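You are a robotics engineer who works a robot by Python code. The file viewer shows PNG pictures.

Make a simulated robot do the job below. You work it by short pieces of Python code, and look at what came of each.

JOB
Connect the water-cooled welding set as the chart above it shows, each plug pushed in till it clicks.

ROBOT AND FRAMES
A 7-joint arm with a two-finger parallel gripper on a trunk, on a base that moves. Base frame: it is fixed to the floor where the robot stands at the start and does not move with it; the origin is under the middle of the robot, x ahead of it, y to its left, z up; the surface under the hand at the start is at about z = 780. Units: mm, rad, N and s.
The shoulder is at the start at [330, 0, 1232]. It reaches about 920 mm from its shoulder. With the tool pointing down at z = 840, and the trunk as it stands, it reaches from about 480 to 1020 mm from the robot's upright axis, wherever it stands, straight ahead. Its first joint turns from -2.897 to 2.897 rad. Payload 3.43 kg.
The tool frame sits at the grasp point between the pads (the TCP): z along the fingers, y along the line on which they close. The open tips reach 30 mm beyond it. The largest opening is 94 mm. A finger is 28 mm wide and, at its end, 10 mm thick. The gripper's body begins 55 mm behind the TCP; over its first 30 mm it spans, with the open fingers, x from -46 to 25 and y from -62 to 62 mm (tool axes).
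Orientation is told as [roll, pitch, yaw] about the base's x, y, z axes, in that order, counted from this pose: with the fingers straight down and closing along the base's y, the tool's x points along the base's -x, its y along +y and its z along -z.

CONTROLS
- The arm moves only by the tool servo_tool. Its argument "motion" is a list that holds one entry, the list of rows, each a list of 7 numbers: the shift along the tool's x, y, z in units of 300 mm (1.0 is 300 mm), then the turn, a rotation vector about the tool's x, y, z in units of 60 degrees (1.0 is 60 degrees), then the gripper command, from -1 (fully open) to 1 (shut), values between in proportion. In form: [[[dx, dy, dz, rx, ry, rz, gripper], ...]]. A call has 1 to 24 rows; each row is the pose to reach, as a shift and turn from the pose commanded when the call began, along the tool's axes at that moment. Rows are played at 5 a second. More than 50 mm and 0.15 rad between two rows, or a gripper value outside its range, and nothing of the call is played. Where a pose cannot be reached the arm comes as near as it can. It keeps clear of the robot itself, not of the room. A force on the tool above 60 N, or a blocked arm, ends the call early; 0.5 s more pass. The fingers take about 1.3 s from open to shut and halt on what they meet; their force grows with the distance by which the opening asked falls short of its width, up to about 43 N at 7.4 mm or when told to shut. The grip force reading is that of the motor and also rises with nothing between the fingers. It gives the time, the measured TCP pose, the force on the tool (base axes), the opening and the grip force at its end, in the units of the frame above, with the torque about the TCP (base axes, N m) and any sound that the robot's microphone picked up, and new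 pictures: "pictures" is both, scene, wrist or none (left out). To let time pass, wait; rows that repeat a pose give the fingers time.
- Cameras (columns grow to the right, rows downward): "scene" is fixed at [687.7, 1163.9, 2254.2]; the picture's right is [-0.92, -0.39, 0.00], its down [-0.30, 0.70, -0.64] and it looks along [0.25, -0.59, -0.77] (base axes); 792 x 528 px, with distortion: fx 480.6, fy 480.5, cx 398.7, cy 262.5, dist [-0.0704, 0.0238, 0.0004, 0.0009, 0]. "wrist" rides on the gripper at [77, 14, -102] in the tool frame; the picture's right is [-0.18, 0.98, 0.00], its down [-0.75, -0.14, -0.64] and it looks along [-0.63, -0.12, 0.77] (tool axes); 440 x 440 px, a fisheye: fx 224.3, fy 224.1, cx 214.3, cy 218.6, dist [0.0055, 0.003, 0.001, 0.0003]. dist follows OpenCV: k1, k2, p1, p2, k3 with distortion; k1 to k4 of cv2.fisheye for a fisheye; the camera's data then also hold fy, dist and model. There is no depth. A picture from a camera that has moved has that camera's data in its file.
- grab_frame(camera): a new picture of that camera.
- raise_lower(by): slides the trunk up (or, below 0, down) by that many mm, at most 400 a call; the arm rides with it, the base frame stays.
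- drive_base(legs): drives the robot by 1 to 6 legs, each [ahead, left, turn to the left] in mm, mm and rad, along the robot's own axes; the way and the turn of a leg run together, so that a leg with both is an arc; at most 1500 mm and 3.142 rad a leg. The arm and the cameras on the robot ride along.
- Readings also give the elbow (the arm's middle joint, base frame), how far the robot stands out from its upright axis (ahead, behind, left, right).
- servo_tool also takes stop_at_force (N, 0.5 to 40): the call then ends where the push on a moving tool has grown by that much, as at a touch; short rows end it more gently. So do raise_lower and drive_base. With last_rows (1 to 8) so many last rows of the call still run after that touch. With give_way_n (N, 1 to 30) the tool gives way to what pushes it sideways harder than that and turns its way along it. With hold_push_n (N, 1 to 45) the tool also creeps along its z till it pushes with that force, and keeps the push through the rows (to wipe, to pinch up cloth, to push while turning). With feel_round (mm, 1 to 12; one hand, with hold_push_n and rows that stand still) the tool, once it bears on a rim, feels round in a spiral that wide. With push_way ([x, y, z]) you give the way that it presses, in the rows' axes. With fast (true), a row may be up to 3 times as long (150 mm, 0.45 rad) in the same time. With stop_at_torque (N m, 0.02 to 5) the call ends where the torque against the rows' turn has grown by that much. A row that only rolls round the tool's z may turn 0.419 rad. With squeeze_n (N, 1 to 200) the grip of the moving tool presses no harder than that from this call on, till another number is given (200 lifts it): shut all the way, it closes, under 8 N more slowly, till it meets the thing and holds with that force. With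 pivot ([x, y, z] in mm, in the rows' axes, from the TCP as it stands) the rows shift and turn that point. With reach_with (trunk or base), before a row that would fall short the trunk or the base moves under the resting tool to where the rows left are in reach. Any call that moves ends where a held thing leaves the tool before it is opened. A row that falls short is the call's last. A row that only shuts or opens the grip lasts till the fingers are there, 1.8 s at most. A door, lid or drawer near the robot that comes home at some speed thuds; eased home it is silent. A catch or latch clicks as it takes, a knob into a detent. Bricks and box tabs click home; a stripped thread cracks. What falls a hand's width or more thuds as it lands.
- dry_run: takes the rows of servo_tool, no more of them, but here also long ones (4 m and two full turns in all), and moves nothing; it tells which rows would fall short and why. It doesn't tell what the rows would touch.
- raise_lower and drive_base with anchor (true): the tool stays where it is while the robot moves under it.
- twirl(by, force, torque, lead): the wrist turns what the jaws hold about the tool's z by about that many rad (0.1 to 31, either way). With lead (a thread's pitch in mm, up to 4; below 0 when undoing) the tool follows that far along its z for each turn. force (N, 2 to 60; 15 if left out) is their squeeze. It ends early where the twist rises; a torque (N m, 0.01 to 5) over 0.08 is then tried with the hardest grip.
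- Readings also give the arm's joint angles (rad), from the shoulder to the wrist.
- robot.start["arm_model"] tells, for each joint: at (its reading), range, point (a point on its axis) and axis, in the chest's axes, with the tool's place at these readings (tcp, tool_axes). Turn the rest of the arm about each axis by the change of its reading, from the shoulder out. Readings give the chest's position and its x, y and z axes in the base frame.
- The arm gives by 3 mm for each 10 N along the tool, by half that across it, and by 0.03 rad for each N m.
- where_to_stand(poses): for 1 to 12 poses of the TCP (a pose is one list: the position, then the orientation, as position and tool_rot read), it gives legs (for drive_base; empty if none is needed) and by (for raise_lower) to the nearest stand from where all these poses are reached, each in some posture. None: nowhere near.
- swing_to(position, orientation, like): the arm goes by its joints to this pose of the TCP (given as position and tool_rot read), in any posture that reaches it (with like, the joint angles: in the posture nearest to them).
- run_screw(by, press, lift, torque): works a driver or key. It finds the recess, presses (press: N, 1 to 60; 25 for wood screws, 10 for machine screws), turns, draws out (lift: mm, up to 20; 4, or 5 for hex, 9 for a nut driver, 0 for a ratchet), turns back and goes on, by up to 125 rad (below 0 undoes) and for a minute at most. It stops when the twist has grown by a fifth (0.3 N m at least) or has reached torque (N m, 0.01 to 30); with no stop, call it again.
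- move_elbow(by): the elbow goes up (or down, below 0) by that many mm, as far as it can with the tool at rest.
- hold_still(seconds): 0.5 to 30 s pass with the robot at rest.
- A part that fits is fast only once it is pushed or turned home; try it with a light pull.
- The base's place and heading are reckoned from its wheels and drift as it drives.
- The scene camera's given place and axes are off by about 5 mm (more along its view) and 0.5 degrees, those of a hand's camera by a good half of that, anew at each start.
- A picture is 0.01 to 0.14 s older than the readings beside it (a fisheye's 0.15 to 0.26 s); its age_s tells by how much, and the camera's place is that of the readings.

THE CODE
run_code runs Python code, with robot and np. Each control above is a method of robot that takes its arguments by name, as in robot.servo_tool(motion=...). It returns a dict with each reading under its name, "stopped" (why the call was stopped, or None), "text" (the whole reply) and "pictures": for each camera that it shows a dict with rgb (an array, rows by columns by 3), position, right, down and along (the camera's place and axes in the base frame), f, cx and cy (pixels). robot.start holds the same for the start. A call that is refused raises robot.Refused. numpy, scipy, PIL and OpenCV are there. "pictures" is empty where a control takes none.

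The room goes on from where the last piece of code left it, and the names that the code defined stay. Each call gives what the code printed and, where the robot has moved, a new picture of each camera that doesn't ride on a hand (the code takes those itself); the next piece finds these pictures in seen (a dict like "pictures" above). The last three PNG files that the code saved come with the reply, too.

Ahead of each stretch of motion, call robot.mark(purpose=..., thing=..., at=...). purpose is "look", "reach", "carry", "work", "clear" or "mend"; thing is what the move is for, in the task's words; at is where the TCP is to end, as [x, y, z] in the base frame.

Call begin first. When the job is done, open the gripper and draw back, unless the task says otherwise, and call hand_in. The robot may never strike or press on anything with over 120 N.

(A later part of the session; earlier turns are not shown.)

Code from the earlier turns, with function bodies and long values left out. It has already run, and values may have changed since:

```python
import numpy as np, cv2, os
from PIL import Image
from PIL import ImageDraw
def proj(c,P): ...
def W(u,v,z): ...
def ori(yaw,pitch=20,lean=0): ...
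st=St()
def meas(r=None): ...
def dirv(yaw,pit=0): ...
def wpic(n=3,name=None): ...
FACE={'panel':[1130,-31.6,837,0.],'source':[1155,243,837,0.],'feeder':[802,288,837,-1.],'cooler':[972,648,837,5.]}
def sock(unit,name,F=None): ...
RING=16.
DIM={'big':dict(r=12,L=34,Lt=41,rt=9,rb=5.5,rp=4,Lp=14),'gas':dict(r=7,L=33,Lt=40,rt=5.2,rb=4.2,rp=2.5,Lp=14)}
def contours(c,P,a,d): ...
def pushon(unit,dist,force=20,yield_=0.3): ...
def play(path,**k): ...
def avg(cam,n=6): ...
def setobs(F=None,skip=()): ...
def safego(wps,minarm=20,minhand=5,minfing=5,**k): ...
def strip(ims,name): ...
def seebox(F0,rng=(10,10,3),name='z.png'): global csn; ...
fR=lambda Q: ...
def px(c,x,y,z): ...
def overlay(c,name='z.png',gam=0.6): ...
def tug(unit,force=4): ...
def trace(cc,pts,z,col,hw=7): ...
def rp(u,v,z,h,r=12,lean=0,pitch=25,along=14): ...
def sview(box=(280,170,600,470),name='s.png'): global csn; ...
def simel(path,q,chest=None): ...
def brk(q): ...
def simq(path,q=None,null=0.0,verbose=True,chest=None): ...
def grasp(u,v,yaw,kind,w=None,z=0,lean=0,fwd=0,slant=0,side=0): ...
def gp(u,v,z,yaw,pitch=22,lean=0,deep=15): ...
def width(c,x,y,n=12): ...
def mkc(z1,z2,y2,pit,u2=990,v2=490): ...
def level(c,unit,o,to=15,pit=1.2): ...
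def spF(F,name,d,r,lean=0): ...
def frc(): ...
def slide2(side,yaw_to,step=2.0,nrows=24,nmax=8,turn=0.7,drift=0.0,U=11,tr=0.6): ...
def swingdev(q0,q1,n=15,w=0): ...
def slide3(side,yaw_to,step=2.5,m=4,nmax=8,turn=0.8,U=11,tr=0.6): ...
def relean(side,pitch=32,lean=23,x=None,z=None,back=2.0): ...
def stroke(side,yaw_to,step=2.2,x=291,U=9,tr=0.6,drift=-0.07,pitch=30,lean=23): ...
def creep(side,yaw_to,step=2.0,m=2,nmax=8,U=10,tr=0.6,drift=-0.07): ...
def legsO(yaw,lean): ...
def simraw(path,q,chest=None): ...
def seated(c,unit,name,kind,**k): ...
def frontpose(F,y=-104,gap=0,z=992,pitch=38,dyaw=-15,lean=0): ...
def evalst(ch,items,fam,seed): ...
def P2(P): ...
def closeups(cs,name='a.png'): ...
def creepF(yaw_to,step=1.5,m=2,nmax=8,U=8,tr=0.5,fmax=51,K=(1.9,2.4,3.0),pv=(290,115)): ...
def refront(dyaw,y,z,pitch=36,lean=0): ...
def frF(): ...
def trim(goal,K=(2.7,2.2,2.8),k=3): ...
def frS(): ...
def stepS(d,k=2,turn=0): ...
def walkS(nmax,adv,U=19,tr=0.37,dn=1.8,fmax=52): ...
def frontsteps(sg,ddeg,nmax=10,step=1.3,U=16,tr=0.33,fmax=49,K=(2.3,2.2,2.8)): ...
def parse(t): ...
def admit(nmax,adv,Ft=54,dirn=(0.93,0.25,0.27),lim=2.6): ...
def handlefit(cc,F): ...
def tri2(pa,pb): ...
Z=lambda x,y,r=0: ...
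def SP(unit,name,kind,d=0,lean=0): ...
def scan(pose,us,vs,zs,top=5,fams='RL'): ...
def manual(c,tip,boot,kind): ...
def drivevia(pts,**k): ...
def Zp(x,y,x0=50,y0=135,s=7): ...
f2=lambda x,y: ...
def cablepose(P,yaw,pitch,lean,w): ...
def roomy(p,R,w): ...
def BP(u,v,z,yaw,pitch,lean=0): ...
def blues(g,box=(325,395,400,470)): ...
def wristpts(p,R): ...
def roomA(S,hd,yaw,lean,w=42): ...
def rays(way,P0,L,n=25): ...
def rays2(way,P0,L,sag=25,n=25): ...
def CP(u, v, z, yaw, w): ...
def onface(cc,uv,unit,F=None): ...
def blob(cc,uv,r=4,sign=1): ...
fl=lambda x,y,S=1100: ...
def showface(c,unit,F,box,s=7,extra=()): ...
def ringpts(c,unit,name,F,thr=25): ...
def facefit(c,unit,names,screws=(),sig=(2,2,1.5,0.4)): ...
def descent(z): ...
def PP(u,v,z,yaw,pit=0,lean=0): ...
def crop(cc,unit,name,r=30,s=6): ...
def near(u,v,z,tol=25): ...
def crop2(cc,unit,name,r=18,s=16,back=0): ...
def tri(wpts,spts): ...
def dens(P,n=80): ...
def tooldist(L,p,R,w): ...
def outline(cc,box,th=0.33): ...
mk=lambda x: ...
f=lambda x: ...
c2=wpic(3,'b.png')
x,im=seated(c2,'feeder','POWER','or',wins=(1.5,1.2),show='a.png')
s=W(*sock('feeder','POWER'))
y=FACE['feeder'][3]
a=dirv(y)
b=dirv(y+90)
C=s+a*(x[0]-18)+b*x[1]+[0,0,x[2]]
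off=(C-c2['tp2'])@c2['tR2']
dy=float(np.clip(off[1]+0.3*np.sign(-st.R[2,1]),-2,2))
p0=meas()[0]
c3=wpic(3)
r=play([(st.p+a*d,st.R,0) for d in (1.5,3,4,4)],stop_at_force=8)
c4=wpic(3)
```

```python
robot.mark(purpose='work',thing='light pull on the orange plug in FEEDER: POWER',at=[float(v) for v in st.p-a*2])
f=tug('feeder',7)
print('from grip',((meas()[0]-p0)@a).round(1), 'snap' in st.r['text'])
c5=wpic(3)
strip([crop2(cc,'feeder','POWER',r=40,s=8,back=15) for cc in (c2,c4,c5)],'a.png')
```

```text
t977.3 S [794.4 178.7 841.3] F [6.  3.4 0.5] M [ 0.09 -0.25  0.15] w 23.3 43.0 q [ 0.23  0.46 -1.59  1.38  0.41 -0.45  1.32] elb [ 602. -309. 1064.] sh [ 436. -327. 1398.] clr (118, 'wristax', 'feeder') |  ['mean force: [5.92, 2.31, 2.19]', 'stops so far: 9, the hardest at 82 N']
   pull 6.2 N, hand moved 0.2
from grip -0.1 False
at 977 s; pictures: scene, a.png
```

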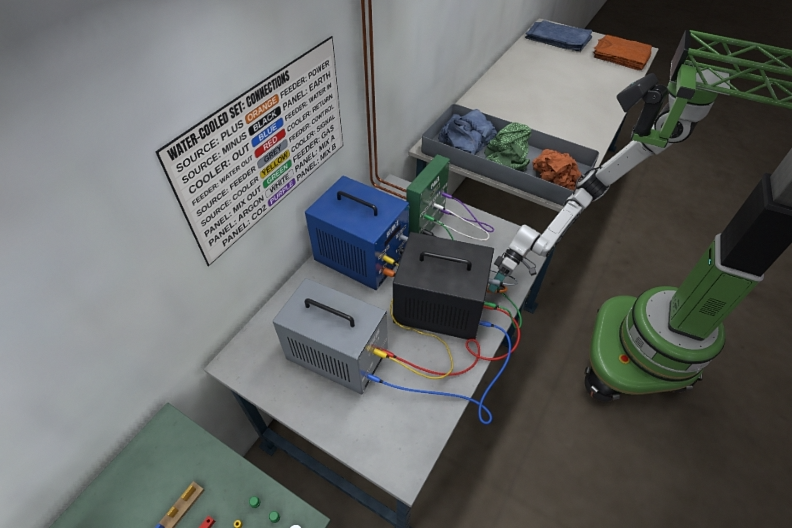

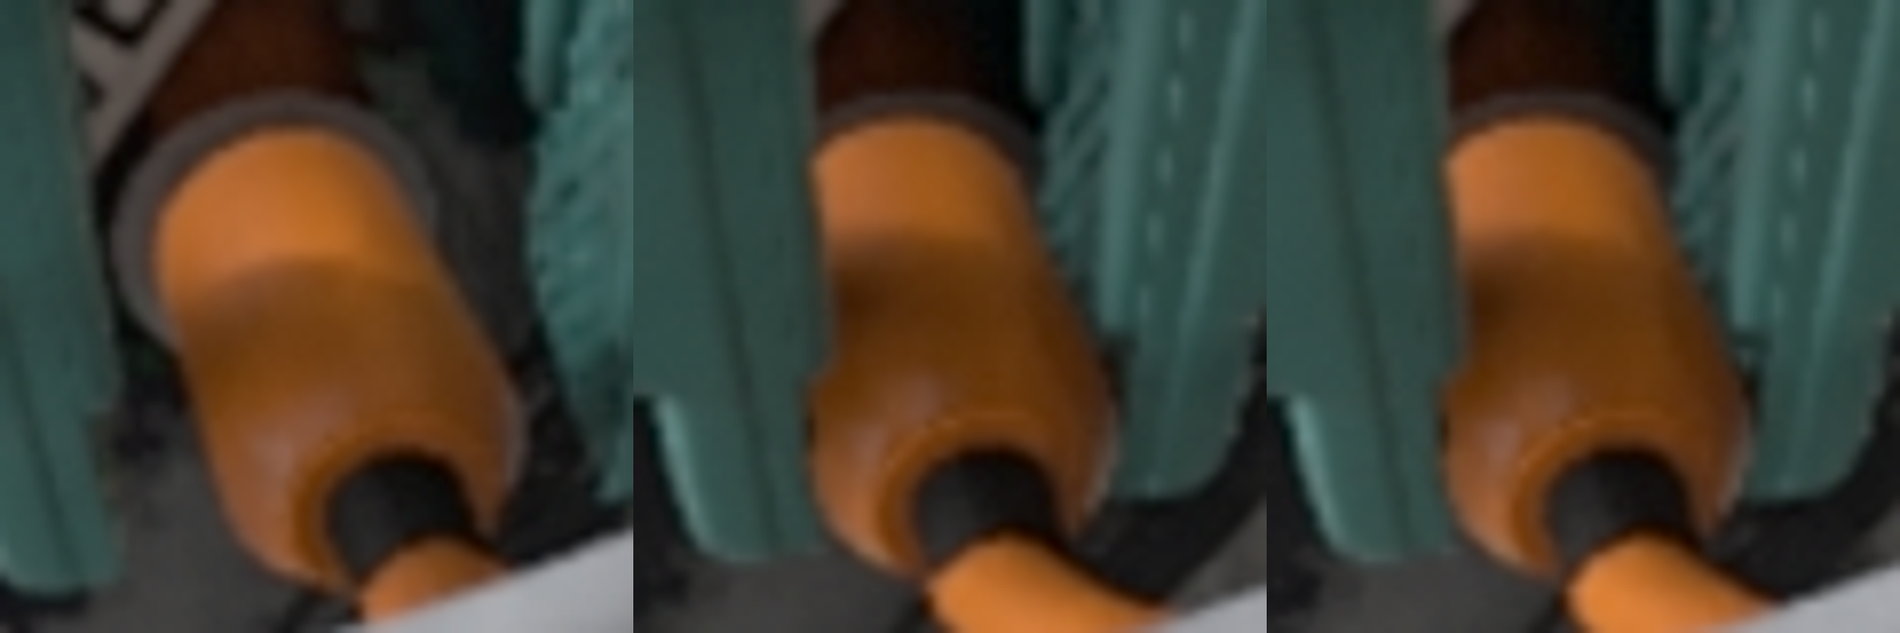

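```python
pm,Rm=meas(); R=st.R
back=pm-R[:,2]*140
endp=W(735,-70,1040); endR=ori(25,22,20)
robot.mark(purpose='clear',thing='orange plug in FEEDER: POWER',at=[float(v) for v in endp])
play([(st.p+a*2.2,R,40)]); st.held=0; st.p,st.R=meas(); R=st.R
c6=wpic(3)
setobs(skip=[('feeder','POWER')])
safego([(st.p-R[:,2]*45,R,44),(st.p-R[:,2]*140,R,60),(endp,endR,80)],v=38,minfing=3)
c7=wpic(4,'b.png')
strip([crop2(cc,'feeder','POWER',r=40,s=8,back=15) for cc in (c2,c6,c7)],'a.png')
```

```text
t978.2 S [793.6 178.2 839.9] F [-0.2 -0.2  0.1] M [0.01 0.02 0.02] w 40.4 0.0 q [ 0.23  0.46 -1.59  1.38  0.42 -0.46  1.32] elb [ 604. -306. 1064.] sh [ 435. -328. 1398.] clr (118, 'wristax', 'feeder') |  ['stops so far: 9, the hardest at 82 N']
9 rows; end q [ 0.9   0.84 -2.04  2.42  0.49 -1.41  1.32] elb [ 647. -489. 1137.] arm (133, 'feeder', 'wristax', 0) hand (21, 'feeder', 'body', 0) fing (18, 'feeder', 0) margin (0.15, 'j4', 8) err 0.0
t980.8 S [ 760.1  -49.9 1019.3] F [0.1 0.1 0. ] M [-0.01 -0.01  0.02] w 82.6 0.1 q [ 0.88  0.87 -2.04  2.42  0.5  -1.4   1.35] elb [ 653. -492. 1141.] sh [ 435. -328. 1398.] clr (332, 'wristax', 'feeder') |  ['stops so far: 9, the hardest at 82 N']
at 981 s; pictures: scene, b.png, a.png
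```

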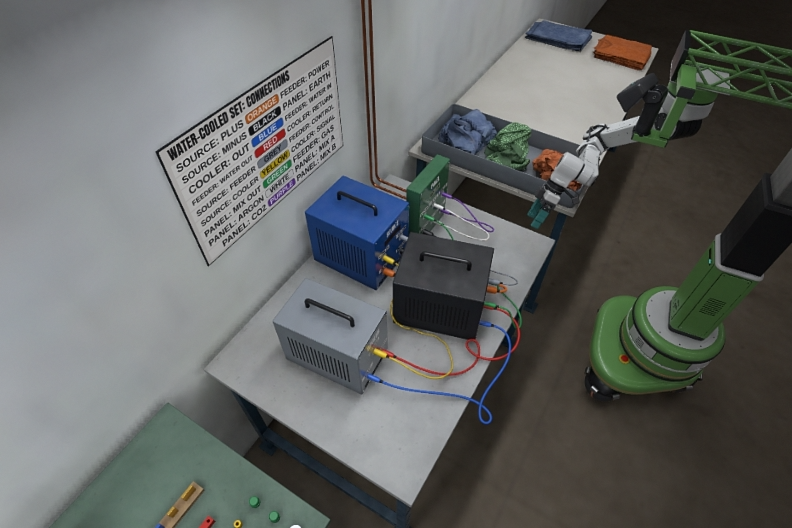

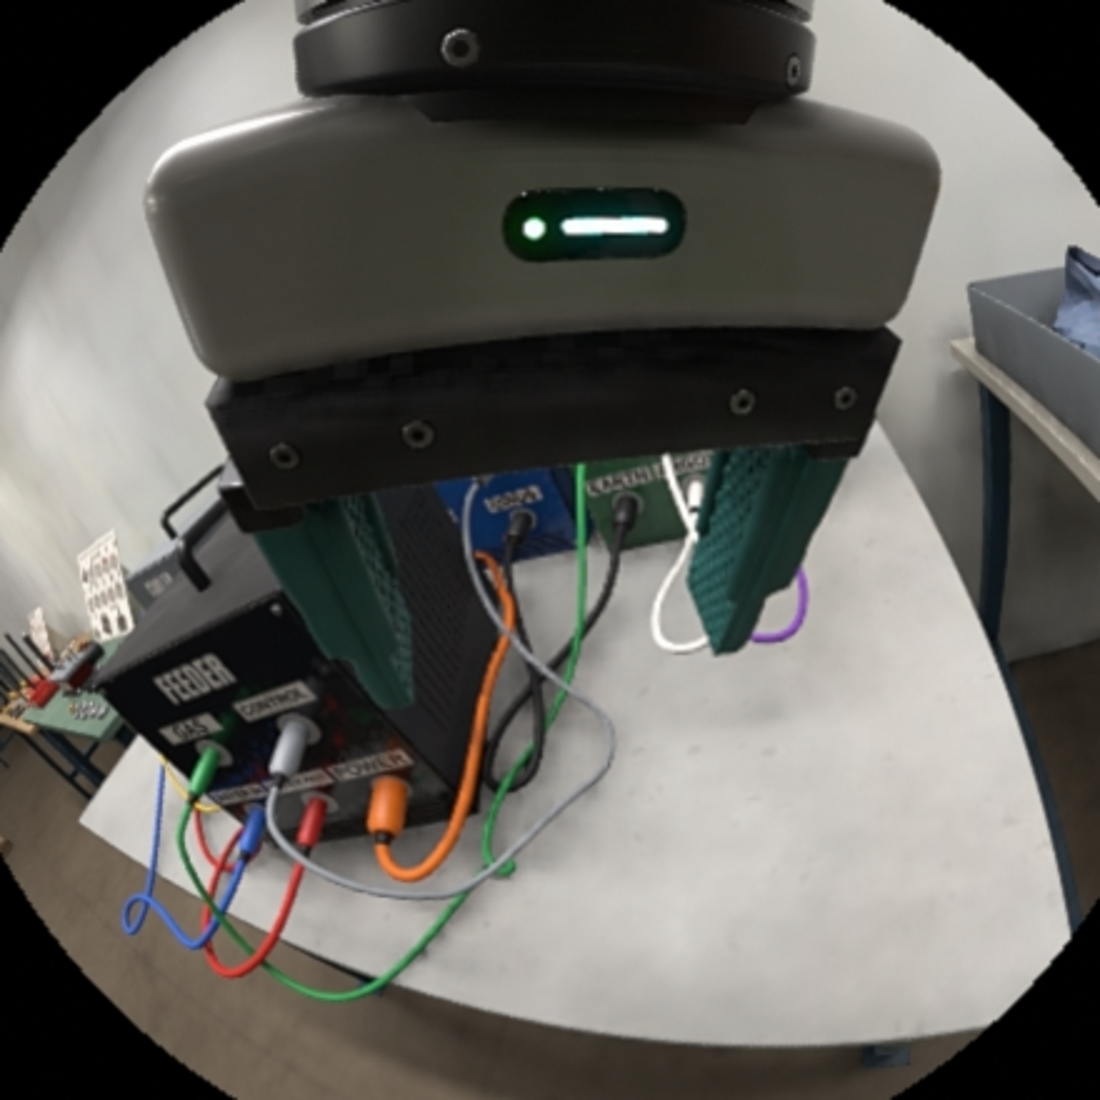

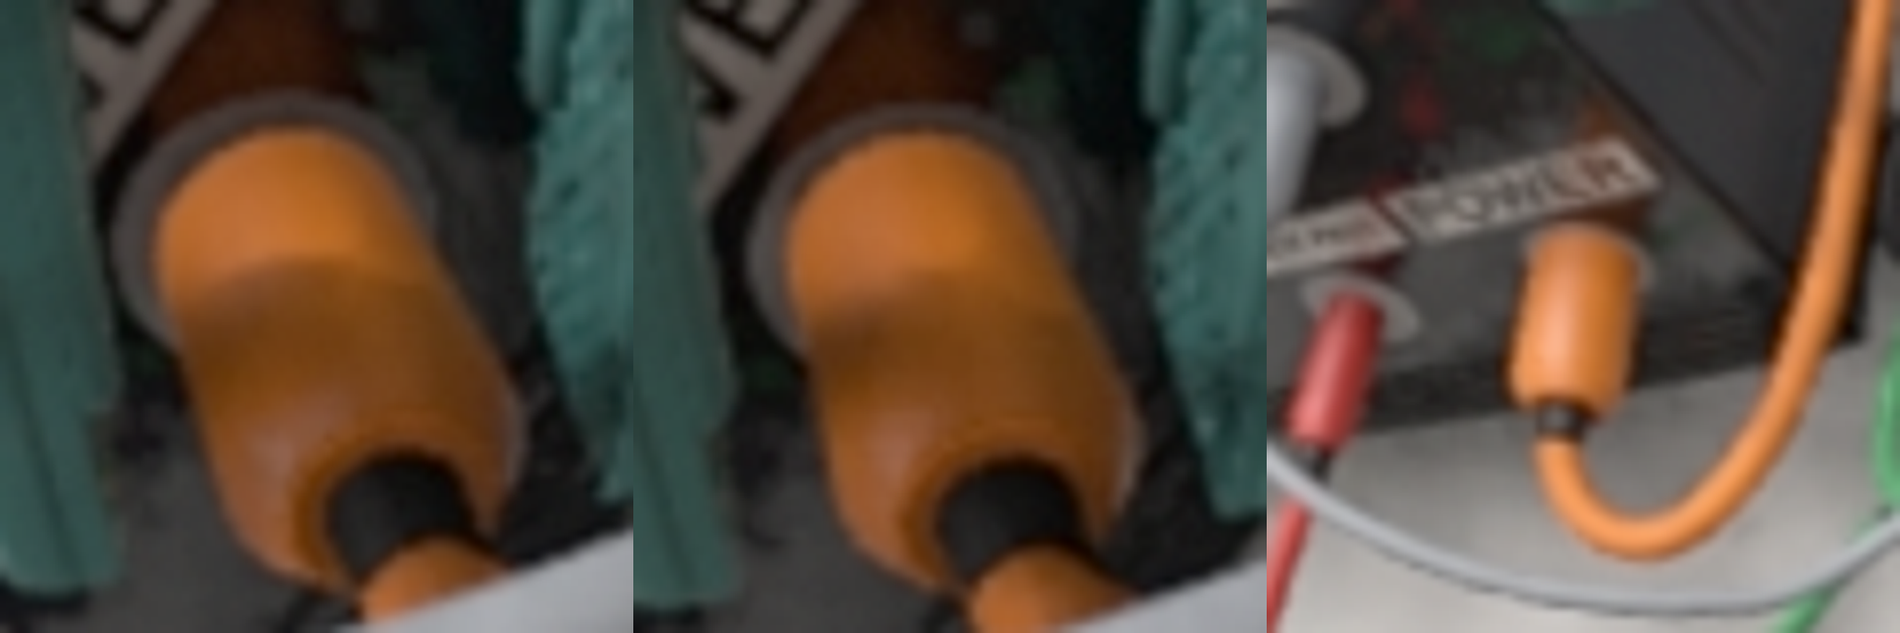

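```python
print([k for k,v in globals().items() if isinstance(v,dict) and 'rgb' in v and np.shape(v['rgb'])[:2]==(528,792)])
cs=avg('scene',16)
def big(cc,box,s=22): return Image.fromarray((255*(cc['rgb'][box[1]:box[3],box[0]:box[2]]/255.)**0.75).astype(np.uint8)).resize(((box[2]-box[0])*s,(box[3]-box[1])*s),Image.BICUBIC)
box=(368,228,412,284); im=big(cs,box,18); im2=im.copy(); d=ImageDraw.Draw(im2)
for n,k in (('PLUS','or'),('COOLER','sig'),('FEEDER','sig'),('MINUS','big')):
    P=W(*sock('source',n)); a_=dirv(FACE['source'][3]); b_=dirv(FACE['source'][3]+90)
    for h in contours(cs,P,a_,DIM[k])[1:]: d.line([tuple(q) for q in (np.r_[h,h[:1]]-box[:2]+.5)*18],fill=(0,255,255))
    X=np.array([proj(cs,P+RING*(np.cos(t)*b_+np.sin(t)*np.array([0,0,1.]))) for t in np.linspace(0,6.29,40)]); d.line([tuple(q) for q in (X-box[:2]+.5)*18],fill=(255,255,0))
strip([im,im2],'a.png')
```

```text
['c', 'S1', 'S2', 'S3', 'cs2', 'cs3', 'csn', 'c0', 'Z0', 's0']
at 981 s; pictures: a.png
```

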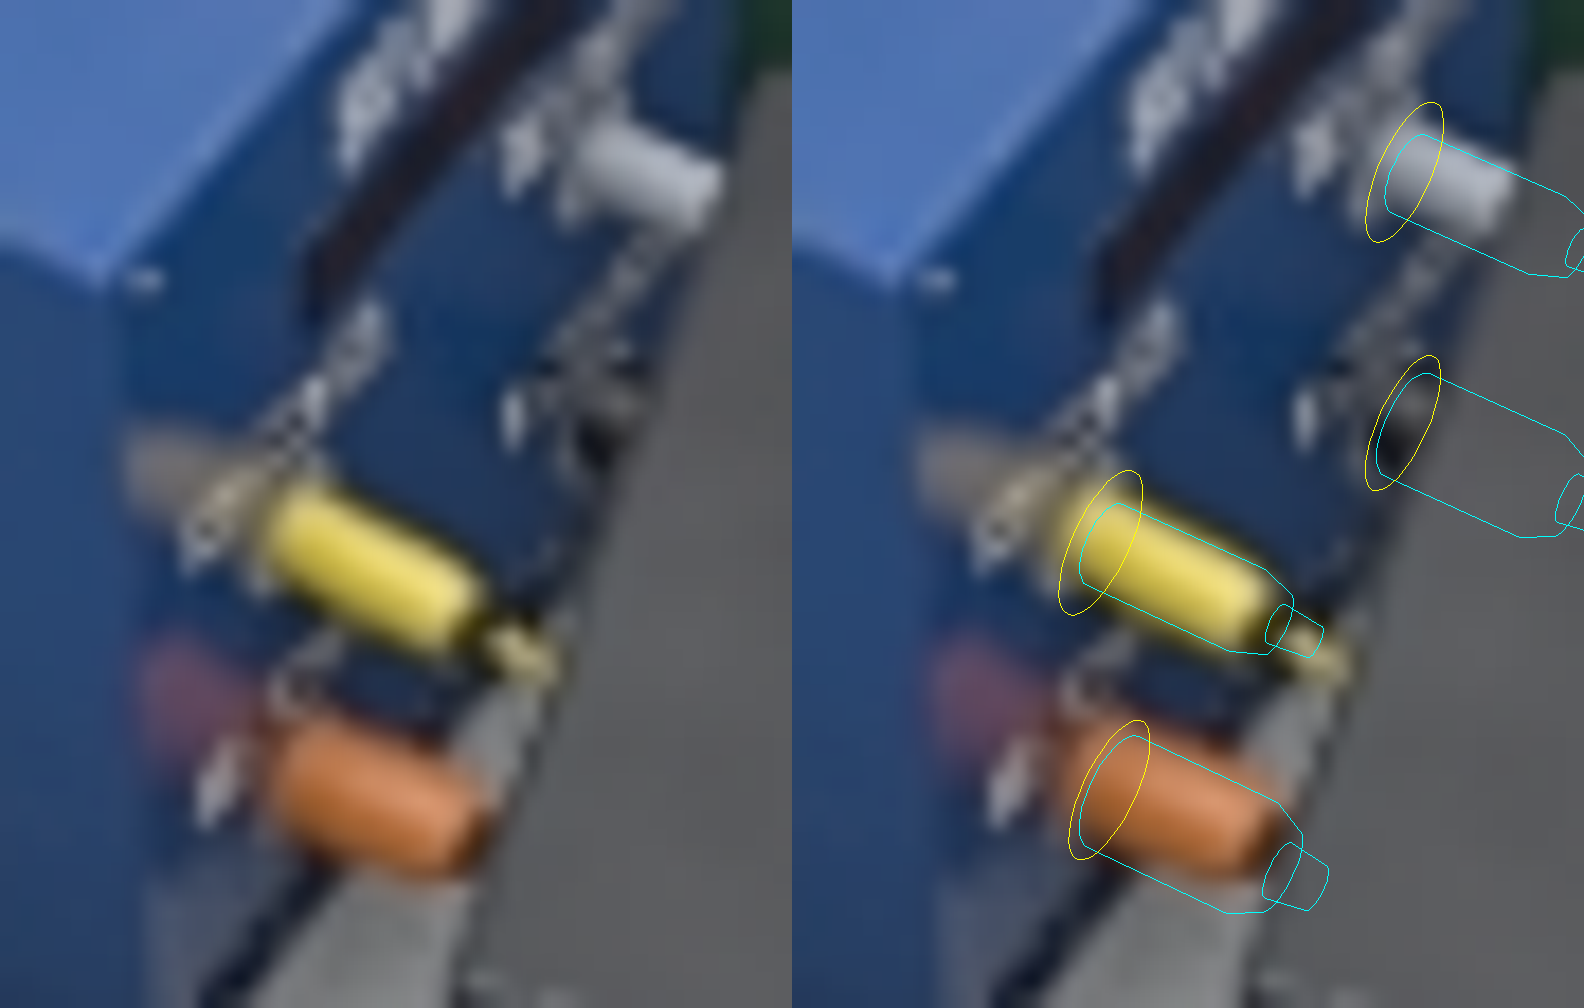

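```python
Ff=seebox([773.7,246.6,840,17.0],rng=(6,6,2))
h,_=handlefit(cs,Ff); print('handle',h.round(1),'shift from start',np.linalg.norm(h[:2]-[957.4,283.5]).round(1))
Image.fromarray(cs['rgb']).crop((260,140,580,440)).resize((1440,1350),Image.LANCZOS).save('a.png')
print(st.r['grip_width'],st.r['contact_force'])
```

```text
feeder [773.7 246.6 840.   17. ] {'FL': [742.0, 362.0], 'FR': [812.0, 133.0], 'RR': [1099.0, 220.0], 'RL': [1028.0, 450.0], 'C': [920.0, 291.0]}
handle [915.5 300.6  16.2] shift from start 45.2
82.6 [np.float64(0.10464900956596489), np.float64(0.09512404951883931), np.float64(0.0)]
at 981 s; pictures: z.png, a.png
```

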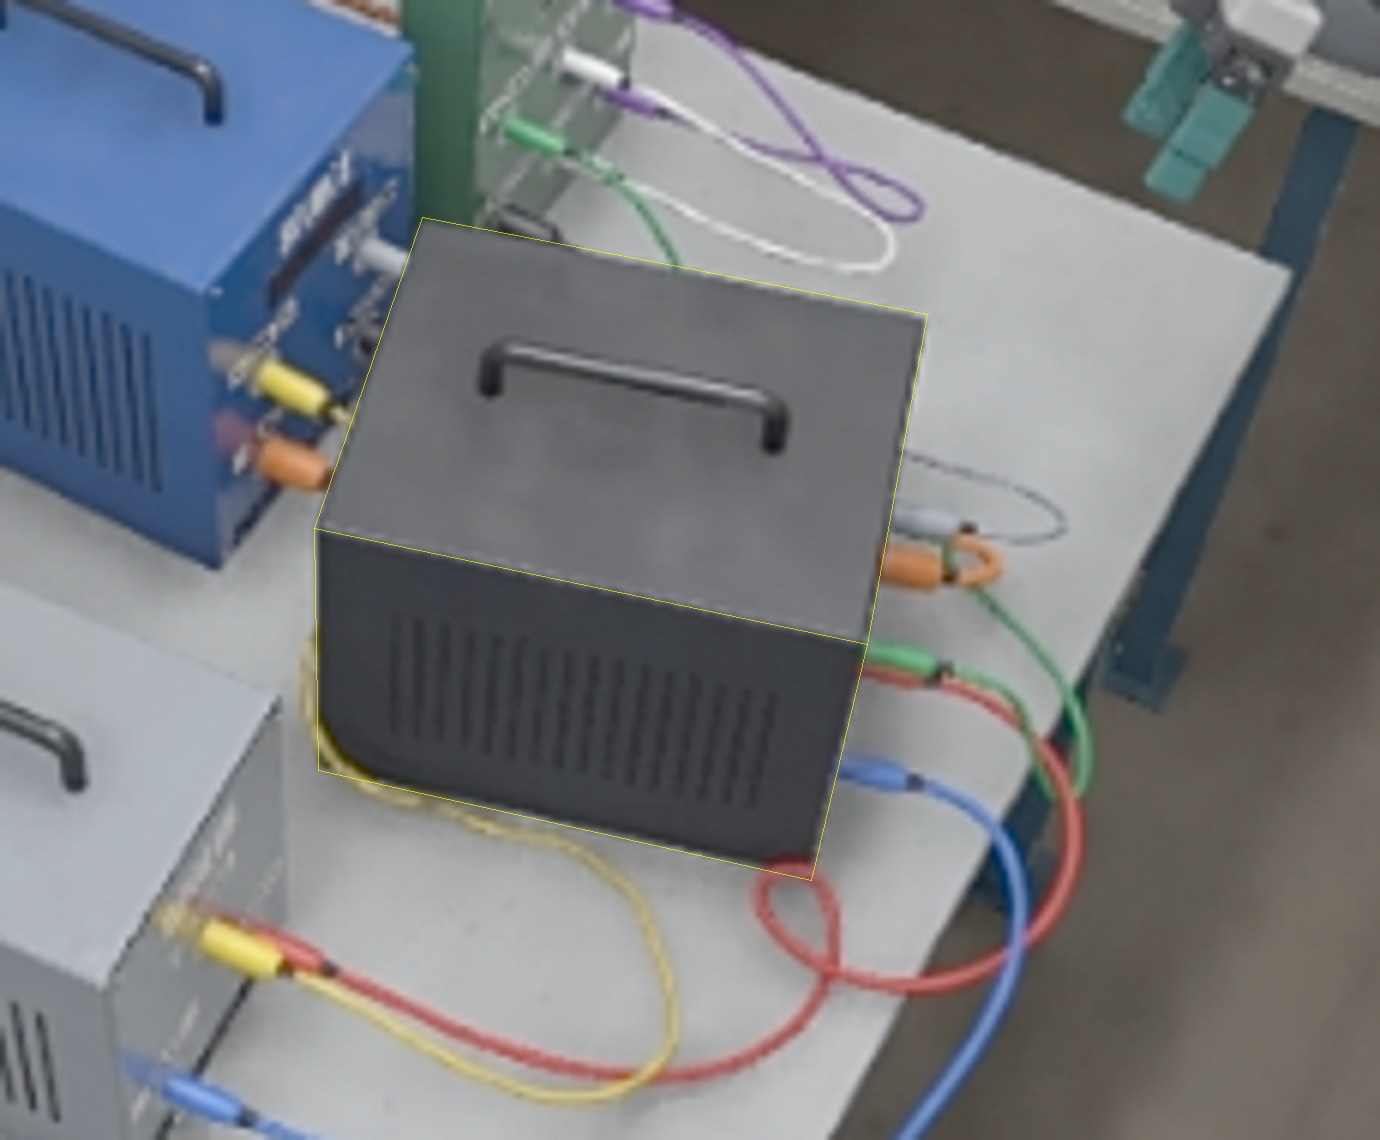

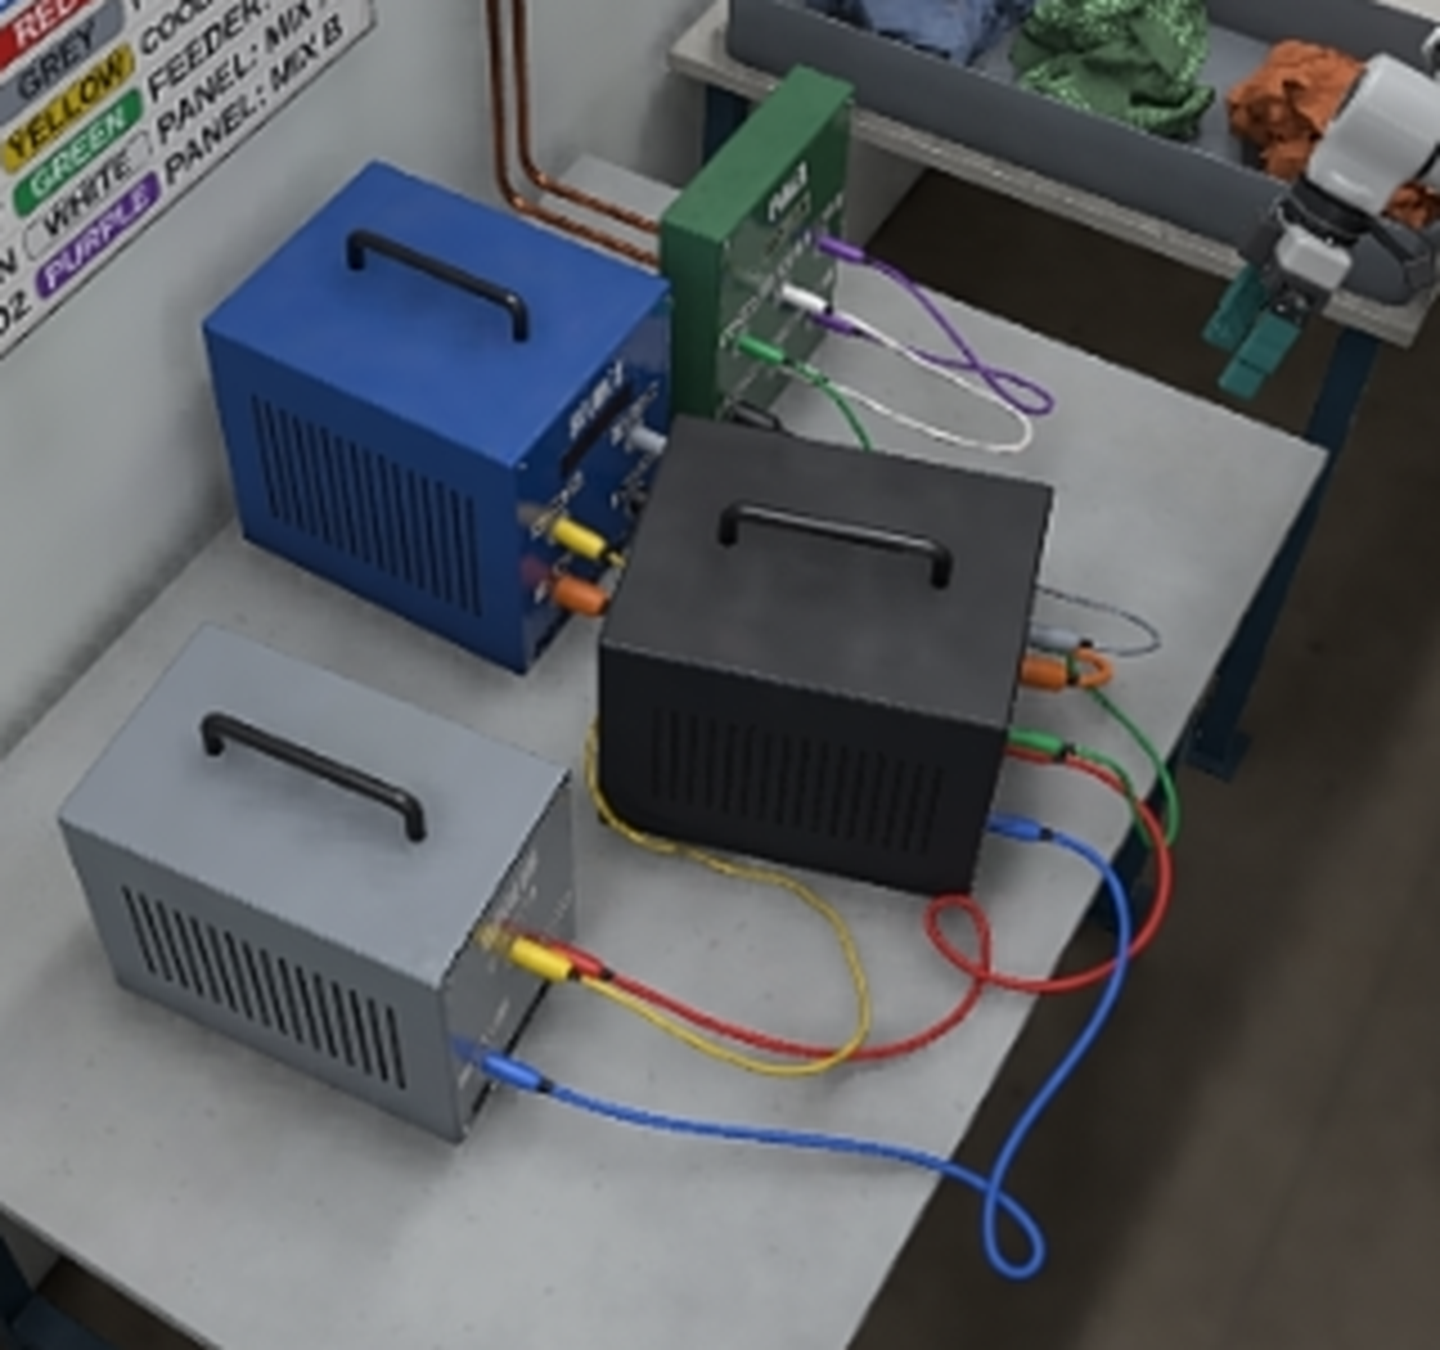

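Request:
hand_in()

```text
Handed in.
```

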